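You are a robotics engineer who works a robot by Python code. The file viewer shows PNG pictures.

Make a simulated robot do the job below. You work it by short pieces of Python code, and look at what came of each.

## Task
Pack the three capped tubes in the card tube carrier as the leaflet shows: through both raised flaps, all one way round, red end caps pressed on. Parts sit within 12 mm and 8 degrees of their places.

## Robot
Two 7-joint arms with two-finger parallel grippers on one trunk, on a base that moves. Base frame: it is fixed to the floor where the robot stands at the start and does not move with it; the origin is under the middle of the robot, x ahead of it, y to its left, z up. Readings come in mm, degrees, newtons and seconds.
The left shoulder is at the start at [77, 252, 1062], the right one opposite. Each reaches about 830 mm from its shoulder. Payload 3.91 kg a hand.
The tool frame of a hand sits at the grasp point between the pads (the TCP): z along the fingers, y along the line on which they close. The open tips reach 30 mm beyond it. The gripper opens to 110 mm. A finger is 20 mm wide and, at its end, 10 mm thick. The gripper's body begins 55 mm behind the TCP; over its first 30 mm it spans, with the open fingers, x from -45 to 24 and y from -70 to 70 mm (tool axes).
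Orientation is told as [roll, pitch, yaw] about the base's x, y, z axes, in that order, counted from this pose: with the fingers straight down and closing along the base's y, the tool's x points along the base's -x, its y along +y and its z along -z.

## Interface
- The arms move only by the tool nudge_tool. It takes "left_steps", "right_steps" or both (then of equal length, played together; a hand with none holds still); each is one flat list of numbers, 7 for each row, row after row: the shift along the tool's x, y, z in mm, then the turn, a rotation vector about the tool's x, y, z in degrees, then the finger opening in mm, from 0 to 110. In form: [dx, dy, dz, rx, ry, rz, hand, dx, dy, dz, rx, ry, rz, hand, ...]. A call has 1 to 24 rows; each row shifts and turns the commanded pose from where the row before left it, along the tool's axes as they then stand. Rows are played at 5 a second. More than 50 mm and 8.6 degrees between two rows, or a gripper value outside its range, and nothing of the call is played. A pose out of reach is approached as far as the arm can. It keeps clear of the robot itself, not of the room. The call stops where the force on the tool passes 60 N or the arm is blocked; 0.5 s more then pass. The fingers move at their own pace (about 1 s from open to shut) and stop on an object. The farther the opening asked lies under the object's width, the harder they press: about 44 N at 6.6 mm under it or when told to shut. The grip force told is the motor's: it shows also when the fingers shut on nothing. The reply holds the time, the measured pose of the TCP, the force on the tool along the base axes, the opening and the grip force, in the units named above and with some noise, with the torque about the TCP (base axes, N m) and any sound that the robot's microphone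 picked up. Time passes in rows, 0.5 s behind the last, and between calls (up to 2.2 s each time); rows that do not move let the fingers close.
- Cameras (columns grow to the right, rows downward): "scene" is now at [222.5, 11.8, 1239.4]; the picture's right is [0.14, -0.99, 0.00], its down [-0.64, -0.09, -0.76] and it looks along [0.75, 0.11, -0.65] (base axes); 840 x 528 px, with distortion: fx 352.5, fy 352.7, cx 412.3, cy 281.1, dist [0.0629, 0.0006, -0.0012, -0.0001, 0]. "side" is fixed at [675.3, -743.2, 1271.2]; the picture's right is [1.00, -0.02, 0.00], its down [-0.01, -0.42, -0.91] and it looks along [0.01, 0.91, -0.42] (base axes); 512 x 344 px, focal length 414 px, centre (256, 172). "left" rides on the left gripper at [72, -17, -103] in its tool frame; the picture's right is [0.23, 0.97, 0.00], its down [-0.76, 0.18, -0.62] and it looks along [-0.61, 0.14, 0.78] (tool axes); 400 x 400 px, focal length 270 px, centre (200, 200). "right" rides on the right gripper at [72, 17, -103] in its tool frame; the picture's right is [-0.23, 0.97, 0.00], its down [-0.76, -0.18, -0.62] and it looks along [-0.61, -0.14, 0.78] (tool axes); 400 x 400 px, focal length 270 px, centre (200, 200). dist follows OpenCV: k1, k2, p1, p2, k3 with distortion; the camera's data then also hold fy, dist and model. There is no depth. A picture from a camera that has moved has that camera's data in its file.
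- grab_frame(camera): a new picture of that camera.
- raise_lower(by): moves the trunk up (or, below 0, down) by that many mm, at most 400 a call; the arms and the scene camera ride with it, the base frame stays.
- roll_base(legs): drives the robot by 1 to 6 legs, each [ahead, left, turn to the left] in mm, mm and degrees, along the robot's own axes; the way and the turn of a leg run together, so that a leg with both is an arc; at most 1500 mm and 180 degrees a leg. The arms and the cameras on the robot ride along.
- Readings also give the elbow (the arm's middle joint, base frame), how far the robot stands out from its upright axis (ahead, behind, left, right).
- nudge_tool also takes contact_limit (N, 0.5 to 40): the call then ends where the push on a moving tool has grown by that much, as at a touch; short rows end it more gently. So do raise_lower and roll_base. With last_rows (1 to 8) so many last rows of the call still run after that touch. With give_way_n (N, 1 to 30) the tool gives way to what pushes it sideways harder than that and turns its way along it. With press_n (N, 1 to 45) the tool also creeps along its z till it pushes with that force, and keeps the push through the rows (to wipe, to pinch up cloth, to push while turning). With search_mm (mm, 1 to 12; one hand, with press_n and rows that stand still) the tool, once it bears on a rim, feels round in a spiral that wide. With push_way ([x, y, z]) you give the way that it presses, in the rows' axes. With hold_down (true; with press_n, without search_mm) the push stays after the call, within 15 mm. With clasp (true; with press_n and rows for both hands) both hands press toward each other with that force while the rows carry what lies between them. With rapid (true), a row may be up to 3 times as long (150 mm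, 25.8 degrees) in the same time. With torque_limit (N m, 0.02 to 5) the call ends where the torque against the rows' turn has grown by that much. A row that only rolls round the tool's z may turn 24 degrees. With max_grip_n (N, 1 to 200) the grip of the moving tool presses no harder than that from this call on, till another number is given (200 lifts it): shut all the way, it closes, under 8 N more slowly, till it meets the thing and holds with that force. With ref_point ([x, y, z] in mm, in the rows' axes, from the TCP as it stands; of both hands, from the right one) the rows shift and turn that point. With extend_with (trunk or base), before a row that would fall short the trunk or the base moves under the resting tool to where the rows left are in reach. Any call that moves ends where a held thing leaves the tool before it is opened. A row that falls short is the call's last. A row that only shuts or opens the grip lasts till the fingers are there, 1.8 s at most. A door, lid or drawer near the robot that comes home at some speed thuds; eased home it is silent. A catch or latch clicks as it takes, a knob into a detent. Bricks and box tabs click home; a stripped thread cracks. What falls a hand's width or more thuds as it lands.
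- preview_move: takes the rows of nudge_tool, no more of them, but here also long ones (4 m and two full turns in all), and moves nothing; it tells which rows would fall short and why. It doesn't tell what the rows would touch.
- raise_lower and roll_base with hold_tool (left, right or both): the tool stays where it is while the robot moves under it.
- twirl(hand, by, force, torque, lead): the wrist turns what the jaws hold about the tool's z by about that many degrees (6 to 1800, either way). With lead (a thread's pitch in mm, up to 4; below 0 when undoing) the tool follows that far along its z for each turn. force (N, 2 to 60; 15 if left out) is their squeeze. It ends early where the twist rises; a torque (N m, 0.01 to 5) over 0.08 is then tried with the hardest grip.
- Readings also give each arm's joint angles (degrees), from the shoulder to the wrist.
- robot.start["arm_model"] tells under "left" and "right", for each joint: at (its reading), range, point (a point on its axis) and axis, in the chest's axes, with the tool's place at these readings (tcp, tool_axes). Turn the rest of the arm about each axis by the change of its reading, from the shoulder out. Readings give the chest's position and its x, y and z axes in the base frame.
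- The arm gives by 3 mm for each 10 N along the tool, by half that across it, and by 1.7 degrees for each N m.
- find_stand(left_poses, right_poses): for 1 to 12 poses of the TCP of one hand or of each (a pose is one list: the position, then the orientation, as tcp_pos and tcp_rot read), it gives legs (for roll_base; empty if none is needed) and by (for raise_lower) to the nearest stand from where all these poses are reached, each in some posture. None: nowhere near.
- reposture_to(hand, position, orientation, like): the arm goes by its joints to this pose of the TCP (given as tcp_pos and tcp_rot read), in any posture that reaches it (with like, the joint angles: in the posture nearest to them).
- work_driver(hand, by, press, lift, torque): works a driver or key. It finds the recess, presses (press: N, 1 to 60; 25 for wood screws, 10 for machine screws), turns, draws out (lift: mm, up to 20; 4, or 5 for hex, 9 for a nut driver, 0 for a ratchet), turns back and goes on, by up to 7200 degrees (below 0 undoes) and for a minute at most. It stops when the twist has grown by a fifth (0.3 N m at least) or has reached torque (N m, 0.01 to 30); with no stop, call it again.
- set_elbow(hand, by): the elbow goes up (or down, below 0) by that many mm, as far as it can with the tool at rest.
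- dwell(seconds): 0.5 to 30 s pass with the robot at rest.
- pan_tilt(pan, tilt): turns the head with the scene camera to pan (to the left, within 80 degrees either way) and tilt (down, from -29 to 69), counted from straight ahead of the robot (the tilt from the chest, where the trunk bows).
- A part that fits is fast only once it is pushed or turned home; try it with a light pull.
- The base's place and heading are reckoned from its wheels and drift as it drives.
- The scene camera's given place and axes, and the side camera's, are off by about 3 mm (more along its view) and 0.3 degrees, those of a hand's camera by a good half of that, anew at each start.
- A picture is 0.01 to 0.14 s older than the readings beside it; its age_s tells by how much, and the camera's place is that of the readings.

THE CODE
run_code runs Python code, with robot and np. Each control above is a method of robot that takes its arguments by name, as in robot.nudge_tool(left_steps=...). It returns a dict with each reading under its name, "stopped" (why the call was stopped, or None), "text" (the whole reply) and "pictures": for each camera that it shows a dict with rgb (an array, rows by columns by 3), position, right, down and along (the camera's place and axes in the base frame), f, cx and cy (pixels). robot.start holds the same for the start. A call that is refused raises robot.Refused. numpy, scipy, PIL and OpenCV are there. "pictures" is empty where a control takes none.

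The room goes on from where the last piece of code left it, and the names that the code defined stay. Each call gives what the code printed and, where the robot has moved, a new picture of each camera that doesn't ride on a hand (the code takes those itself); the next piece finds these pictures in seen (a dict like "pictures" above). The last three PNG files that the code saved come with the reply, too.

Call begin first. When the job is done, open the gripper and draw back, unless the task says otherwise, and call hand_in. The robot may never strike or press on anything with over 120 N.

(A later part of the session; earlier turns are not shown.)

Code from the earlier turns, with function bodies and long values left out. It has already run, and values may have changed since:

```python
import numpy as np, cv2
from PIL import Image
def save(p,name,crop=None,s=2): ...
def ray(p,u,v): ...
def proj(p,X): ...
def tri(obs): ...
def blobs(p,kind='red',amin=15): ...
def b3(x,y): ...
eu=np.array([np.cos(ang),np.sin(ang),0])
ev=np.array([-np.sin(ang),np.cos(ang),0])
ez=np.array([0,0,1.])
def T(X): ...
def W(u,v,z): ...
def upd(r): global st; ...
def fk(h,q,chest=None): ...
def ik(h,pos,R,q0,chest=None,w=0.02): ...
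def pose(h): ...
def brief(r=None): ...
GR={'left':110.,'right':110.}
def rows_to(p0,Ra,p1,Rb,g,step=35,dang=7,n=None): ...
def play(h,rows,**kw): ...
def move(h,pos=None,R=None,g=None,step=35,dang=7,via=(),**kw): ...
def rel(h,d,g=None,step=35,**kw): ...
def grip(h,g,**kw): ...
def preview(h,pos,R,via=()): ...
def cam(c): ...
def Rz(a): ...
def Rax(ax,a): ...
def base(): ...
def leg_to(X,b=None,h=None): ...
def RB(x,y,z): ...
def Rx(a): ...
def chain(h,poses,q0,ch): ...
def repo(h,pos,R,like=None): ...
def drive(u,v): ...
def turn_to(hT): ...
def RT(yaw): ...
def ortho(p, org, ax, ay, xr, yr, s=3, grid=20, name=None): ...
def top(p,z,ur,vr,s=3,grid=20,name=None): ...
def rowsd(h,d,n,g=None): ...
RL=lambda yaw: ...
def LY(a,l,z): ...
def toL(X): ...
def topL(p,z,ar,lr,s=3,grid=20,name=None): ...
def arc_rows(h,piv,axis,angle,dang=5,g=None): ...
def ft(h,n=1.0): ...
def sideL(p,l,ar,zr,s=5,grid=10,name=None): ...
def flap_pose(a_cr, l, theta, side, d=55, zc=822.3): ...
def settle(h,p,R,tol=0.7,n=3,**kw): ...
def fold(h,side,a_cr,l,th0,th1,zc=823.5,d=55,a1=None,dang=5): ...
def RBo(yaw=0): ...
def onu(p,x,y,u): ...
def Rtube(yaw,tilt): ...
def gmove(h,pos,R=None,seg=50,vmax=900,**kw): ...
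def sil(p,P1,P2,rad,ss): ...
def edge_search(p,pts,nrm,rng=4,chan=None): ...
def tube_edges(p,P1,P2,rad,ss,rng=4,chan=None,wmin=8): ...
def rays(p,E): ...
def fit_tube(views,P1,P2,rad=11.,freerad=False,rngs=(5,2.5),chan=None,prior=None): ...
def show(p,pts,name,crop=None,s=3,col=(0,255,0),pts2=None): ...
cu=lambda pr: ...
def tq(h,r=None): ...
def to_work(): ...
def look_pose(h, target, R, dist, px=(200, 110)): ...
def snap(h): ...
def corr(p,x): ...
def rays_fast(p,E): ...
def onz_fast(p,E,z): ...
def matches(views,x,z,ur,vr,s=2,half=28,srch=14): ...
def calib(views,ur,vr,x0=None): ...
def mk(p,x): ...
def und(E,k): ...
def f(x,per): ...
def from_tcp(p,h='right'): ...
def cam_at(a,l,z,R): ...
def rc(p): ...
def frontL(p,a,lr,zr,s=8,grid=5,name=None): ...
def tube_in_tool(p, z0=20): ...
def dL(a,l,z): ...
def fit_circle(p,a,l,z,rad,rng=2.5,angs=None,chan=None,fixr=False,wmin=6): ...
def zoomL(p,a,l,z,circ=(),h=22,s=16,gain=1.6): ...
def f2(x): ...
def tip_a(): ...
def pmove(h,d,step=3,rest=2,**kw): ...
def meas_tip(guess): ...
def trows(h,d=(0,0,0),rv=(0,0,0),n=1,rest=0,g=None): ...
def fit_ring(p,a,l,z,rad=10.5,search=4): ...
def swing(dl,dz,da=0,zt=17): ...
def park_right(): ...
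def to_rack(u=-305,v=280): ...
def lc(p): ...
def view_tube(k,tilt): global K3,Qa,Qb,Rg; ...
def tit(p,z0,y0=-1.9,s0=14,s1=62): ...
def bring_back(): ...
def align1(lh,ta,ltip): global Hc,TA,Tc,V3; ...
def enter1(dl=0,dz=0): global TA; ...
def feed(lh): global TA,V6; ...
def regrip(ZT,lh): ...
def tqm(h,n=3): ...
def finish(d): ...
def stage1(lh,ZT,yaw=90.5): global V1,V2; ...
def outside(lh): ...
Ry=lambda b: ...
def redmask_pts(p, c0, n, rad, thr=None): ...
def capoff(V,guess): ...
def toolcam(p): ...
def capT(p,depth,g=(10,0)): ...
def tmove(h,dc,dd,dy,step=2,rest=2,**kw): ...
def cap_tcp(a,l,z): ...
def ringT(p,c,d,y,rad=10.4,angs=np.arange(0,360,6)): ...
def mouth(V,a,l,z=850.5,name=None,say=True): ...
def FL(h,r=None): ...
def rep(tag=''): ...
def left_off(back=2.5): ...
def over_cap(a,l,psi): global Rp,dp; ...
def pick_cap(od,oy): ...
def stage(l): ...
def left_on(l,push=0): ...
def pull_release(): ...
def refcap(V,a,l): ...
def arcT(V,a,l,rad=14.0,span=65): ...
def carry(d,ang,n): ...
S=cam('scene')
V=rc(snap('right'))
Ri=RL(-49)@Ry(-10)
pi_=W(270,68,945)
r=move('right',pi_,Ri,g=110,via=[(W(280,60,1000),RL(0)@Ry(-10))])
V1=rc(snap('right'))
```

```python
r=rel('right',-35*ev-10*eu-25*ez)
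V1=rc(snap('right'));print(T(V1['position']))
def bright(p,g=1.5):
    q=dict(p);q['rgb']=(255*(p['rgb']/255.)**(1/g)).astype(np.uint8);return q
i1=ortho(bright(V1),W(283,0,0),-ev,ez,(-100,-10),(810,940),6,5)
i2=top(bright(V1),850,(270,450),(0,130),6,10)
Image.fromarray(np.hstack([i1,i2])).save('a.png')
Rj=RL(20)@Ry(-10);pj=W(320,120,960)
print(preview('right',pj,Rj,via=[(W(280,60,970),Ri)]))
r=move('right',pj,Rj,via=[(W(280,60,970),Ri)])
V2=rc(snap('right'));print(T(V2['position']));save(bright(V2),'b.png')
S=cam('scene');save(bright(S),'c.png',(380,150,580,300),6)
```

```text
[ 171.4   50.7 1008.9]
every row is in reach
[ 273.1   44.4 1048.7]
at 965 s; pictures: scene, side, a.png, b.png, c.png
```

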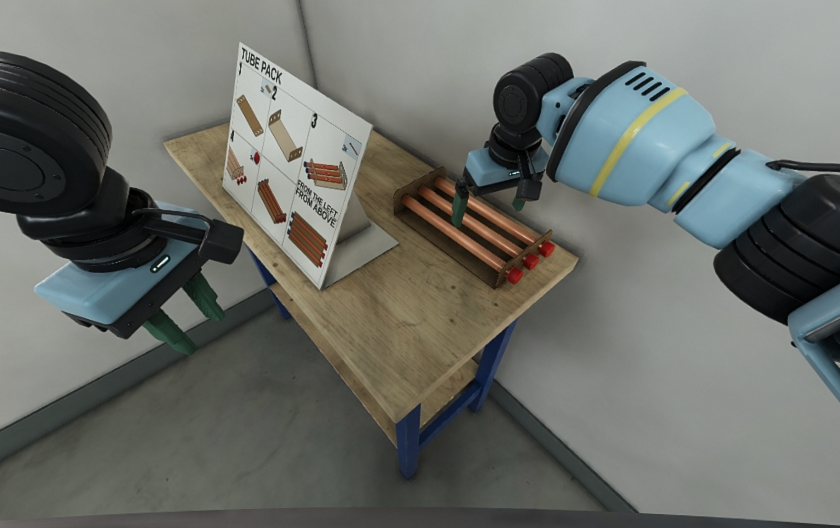

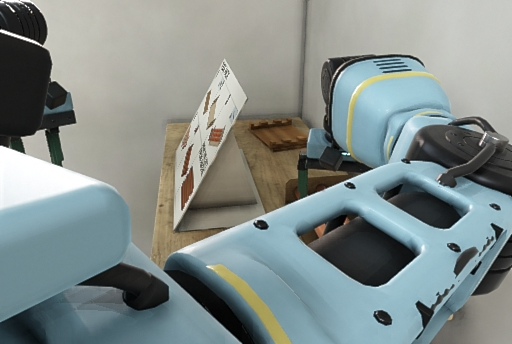

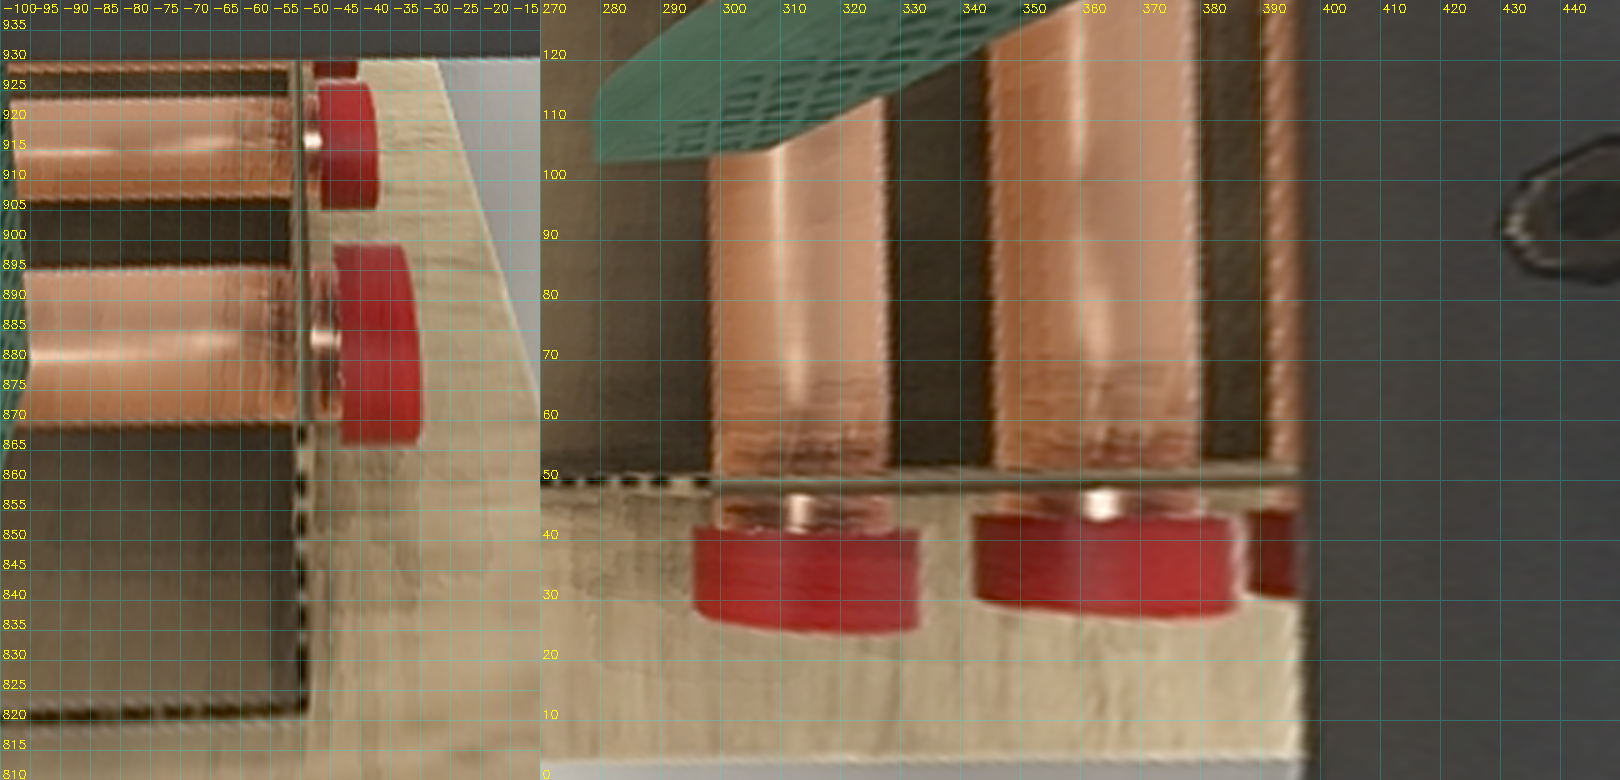

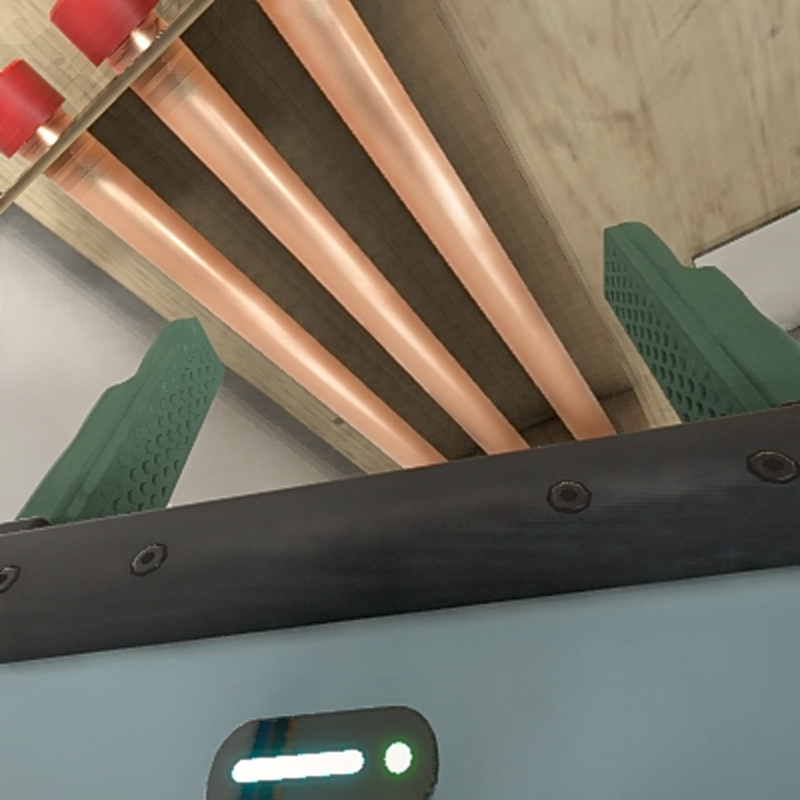

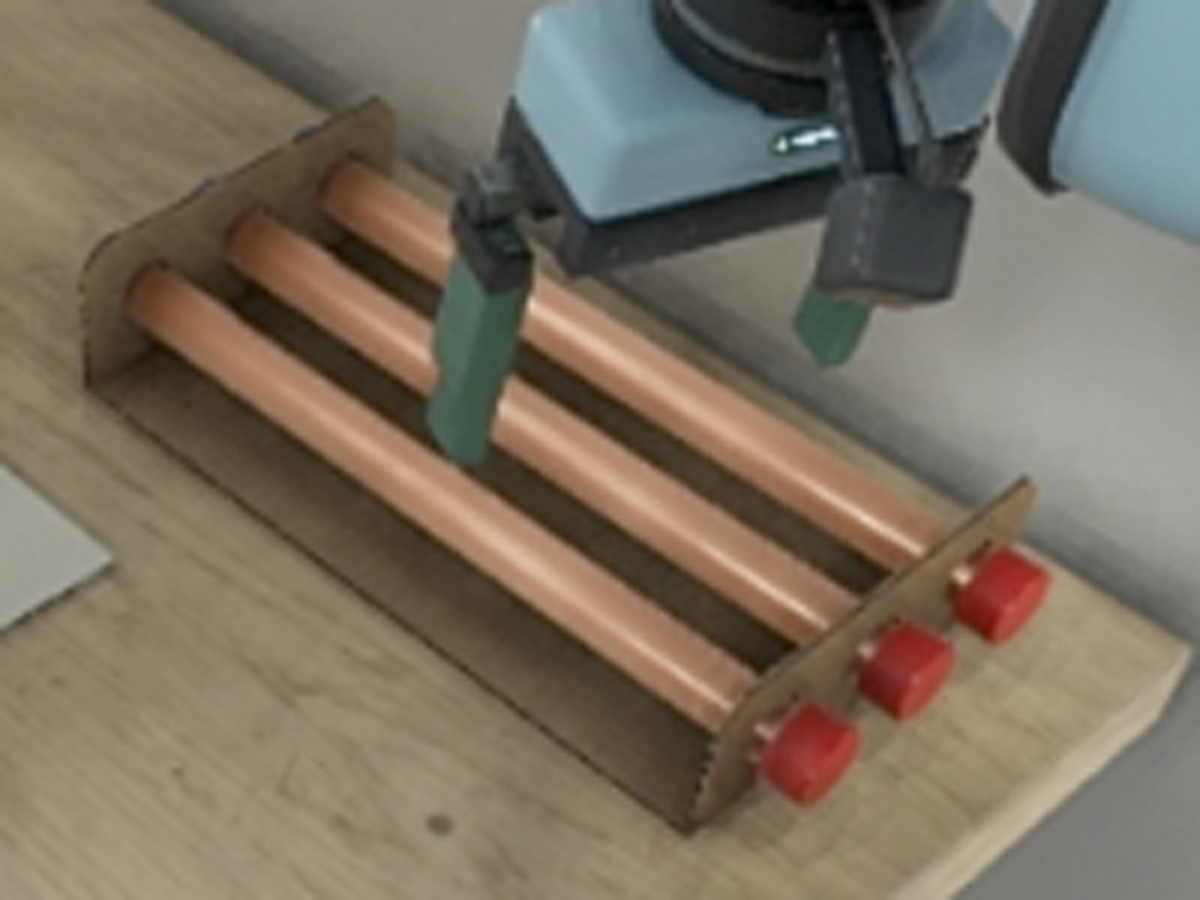

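```python
Rj=RL(5)@Ry(-28);pj=W(300,185,950)
print(preview('right',pj,Rj))
r=move('right',pj,Rj,step=20)
V2=rc(snap('right'));print(T(V2['position']));save(bright(V2),'a.png')
i1=ortho(bright(V2),W(282,0,0),-ev,ez,(-390,-300),(805,905),7,5)
i2=ortho(bright(V2),W(0,342,0),eu,ez,(265,455),(805,905),7,5)
Image.fromarray(i1).save('b.png');Image.fromarray(i2).save('c.png')
```

```text
every row is in reach
[ 220.4  104.9 1007.4]
at 966 s; pictures: scene, side, a.png, b.png, c.png
```

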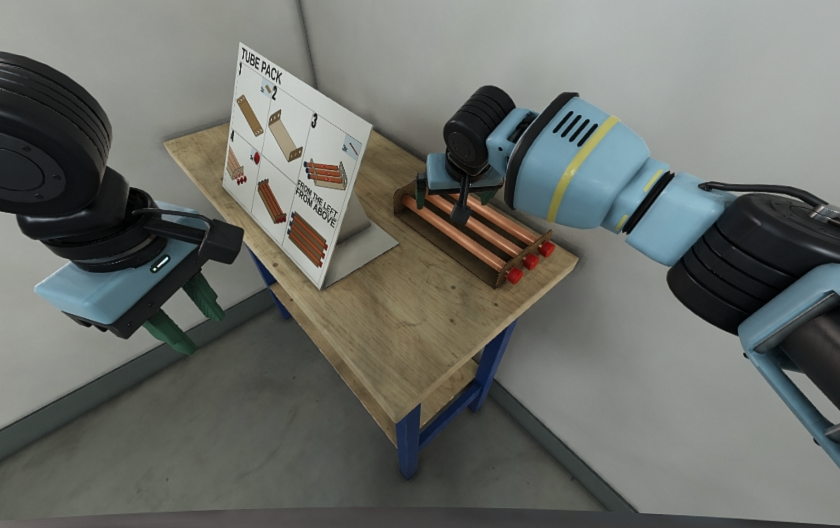

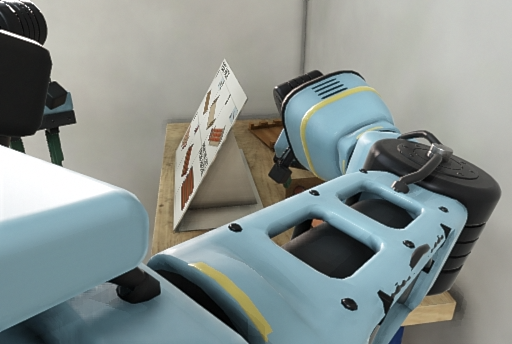

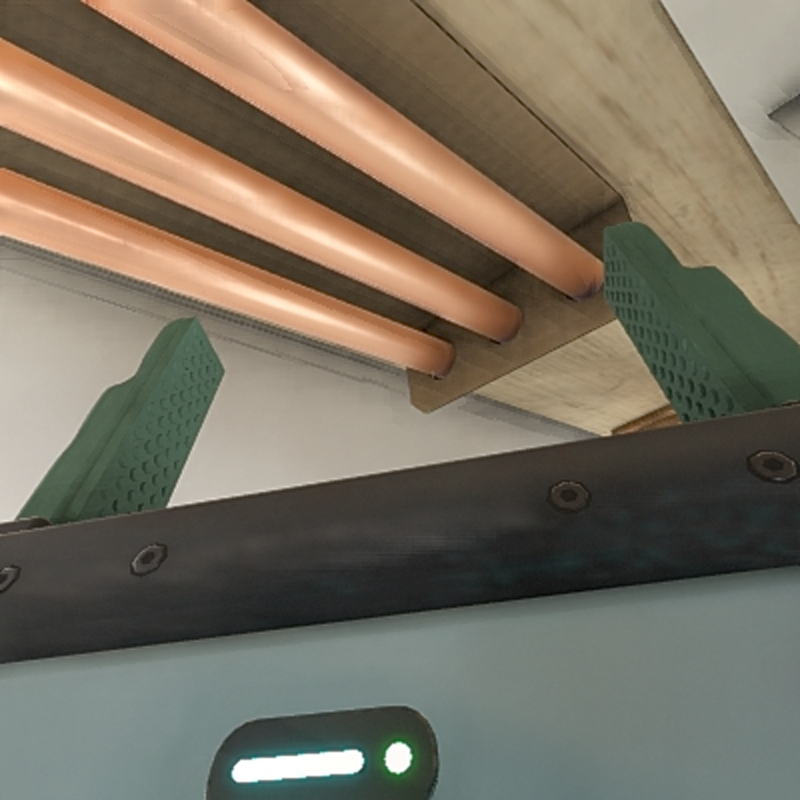

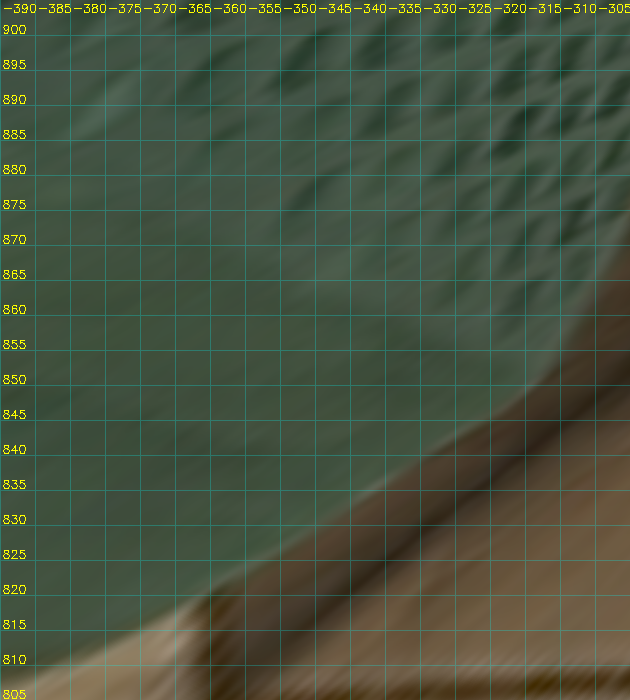

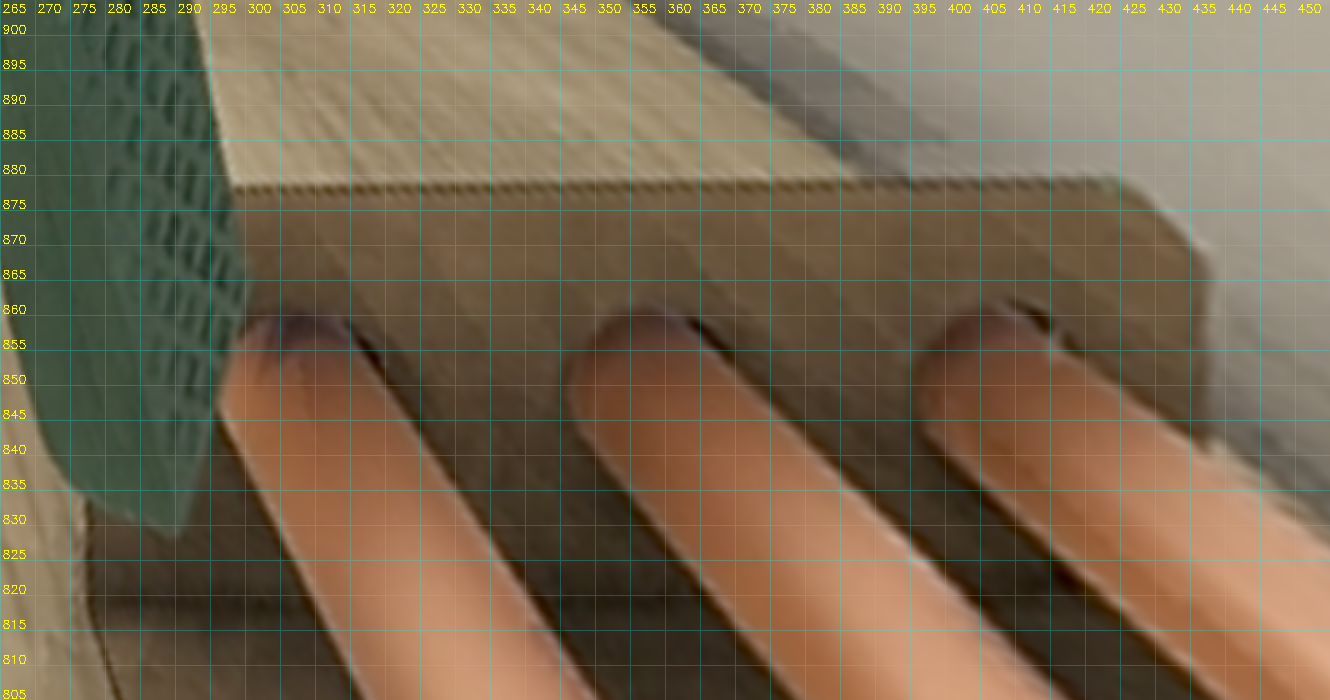

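```python
r=move('right',RB(340,-270,1030),RBo(0),g=80,via=[(W(270,40,1010),RL(0))])
r=grip('left',80);r=upd(robot.dwell(seconds=3));brief()
Sd=cam('side');S0=robot.start['pictures']['side']
im=np.hstack([S0['rgb'][40:344,130:470],Sd['rgb'][40:344,130:470]]);save(im,'a.png',s=2)
S=cam('scene');save(bright(S,1.3),'b.png',(380,150,580,300),6)
```

```text
t 973.3 stopped None base [346.9, -615.3, 57.2]
  left pos [363.6, -171.4, 1029.5] T [-138.   146.8 1029.5] rot [0.1, 0.4, 128.4] F [0.6, -0.4, 0.2] w 79.9 0.2 q [ 148   53 -119  129  106  -77  140] elb [-430.4  221.8 1279.1]
  right pos [757.5, -472.1, 1029.6] T [ 210.2 -205.8 1029.6] rot [-0.1, 0.1, 57.3] F [0.1, 0.3, 0.5] w 79.8 0.2 q [ 106   65  -69  136   98 -102   72] elb [ 338.2 -478.  1154.9]
at 973 s; pictures: scene, side, a.png, b.png
```

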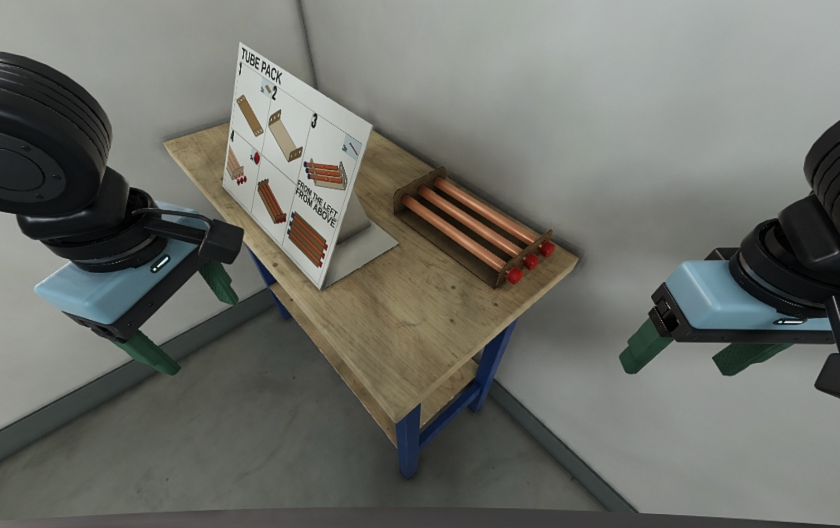

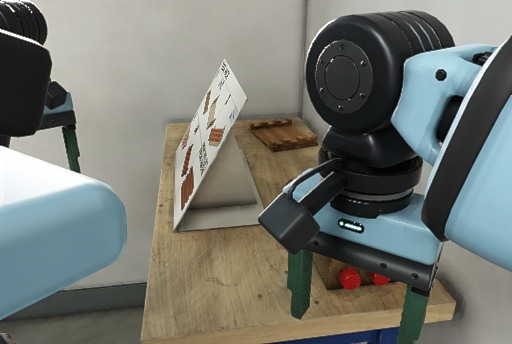

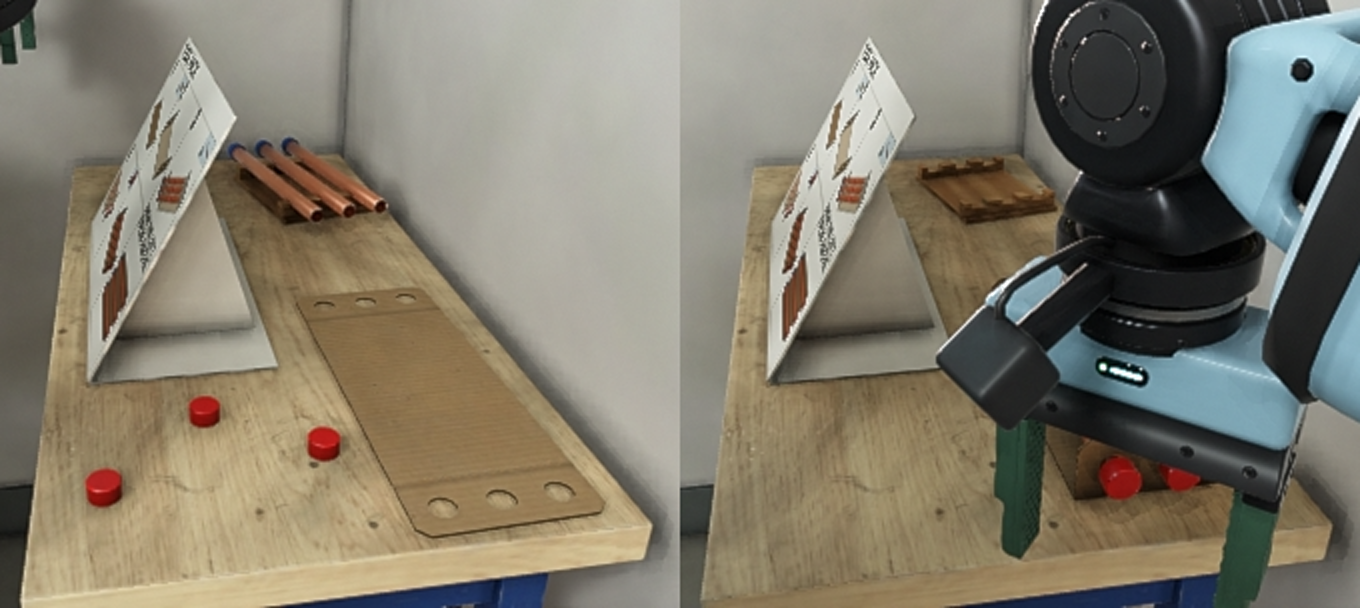

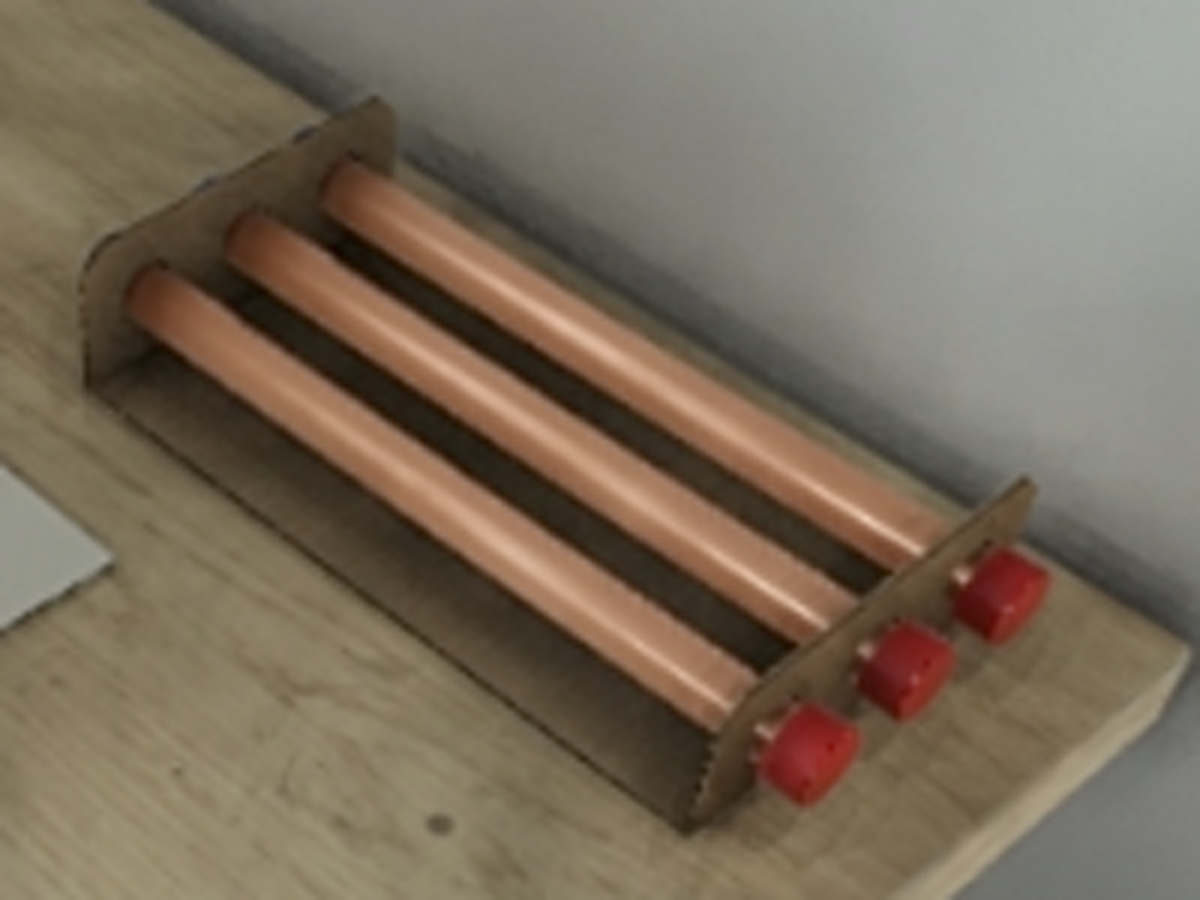

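Request:
hand_in()

```text
Handed in.
```

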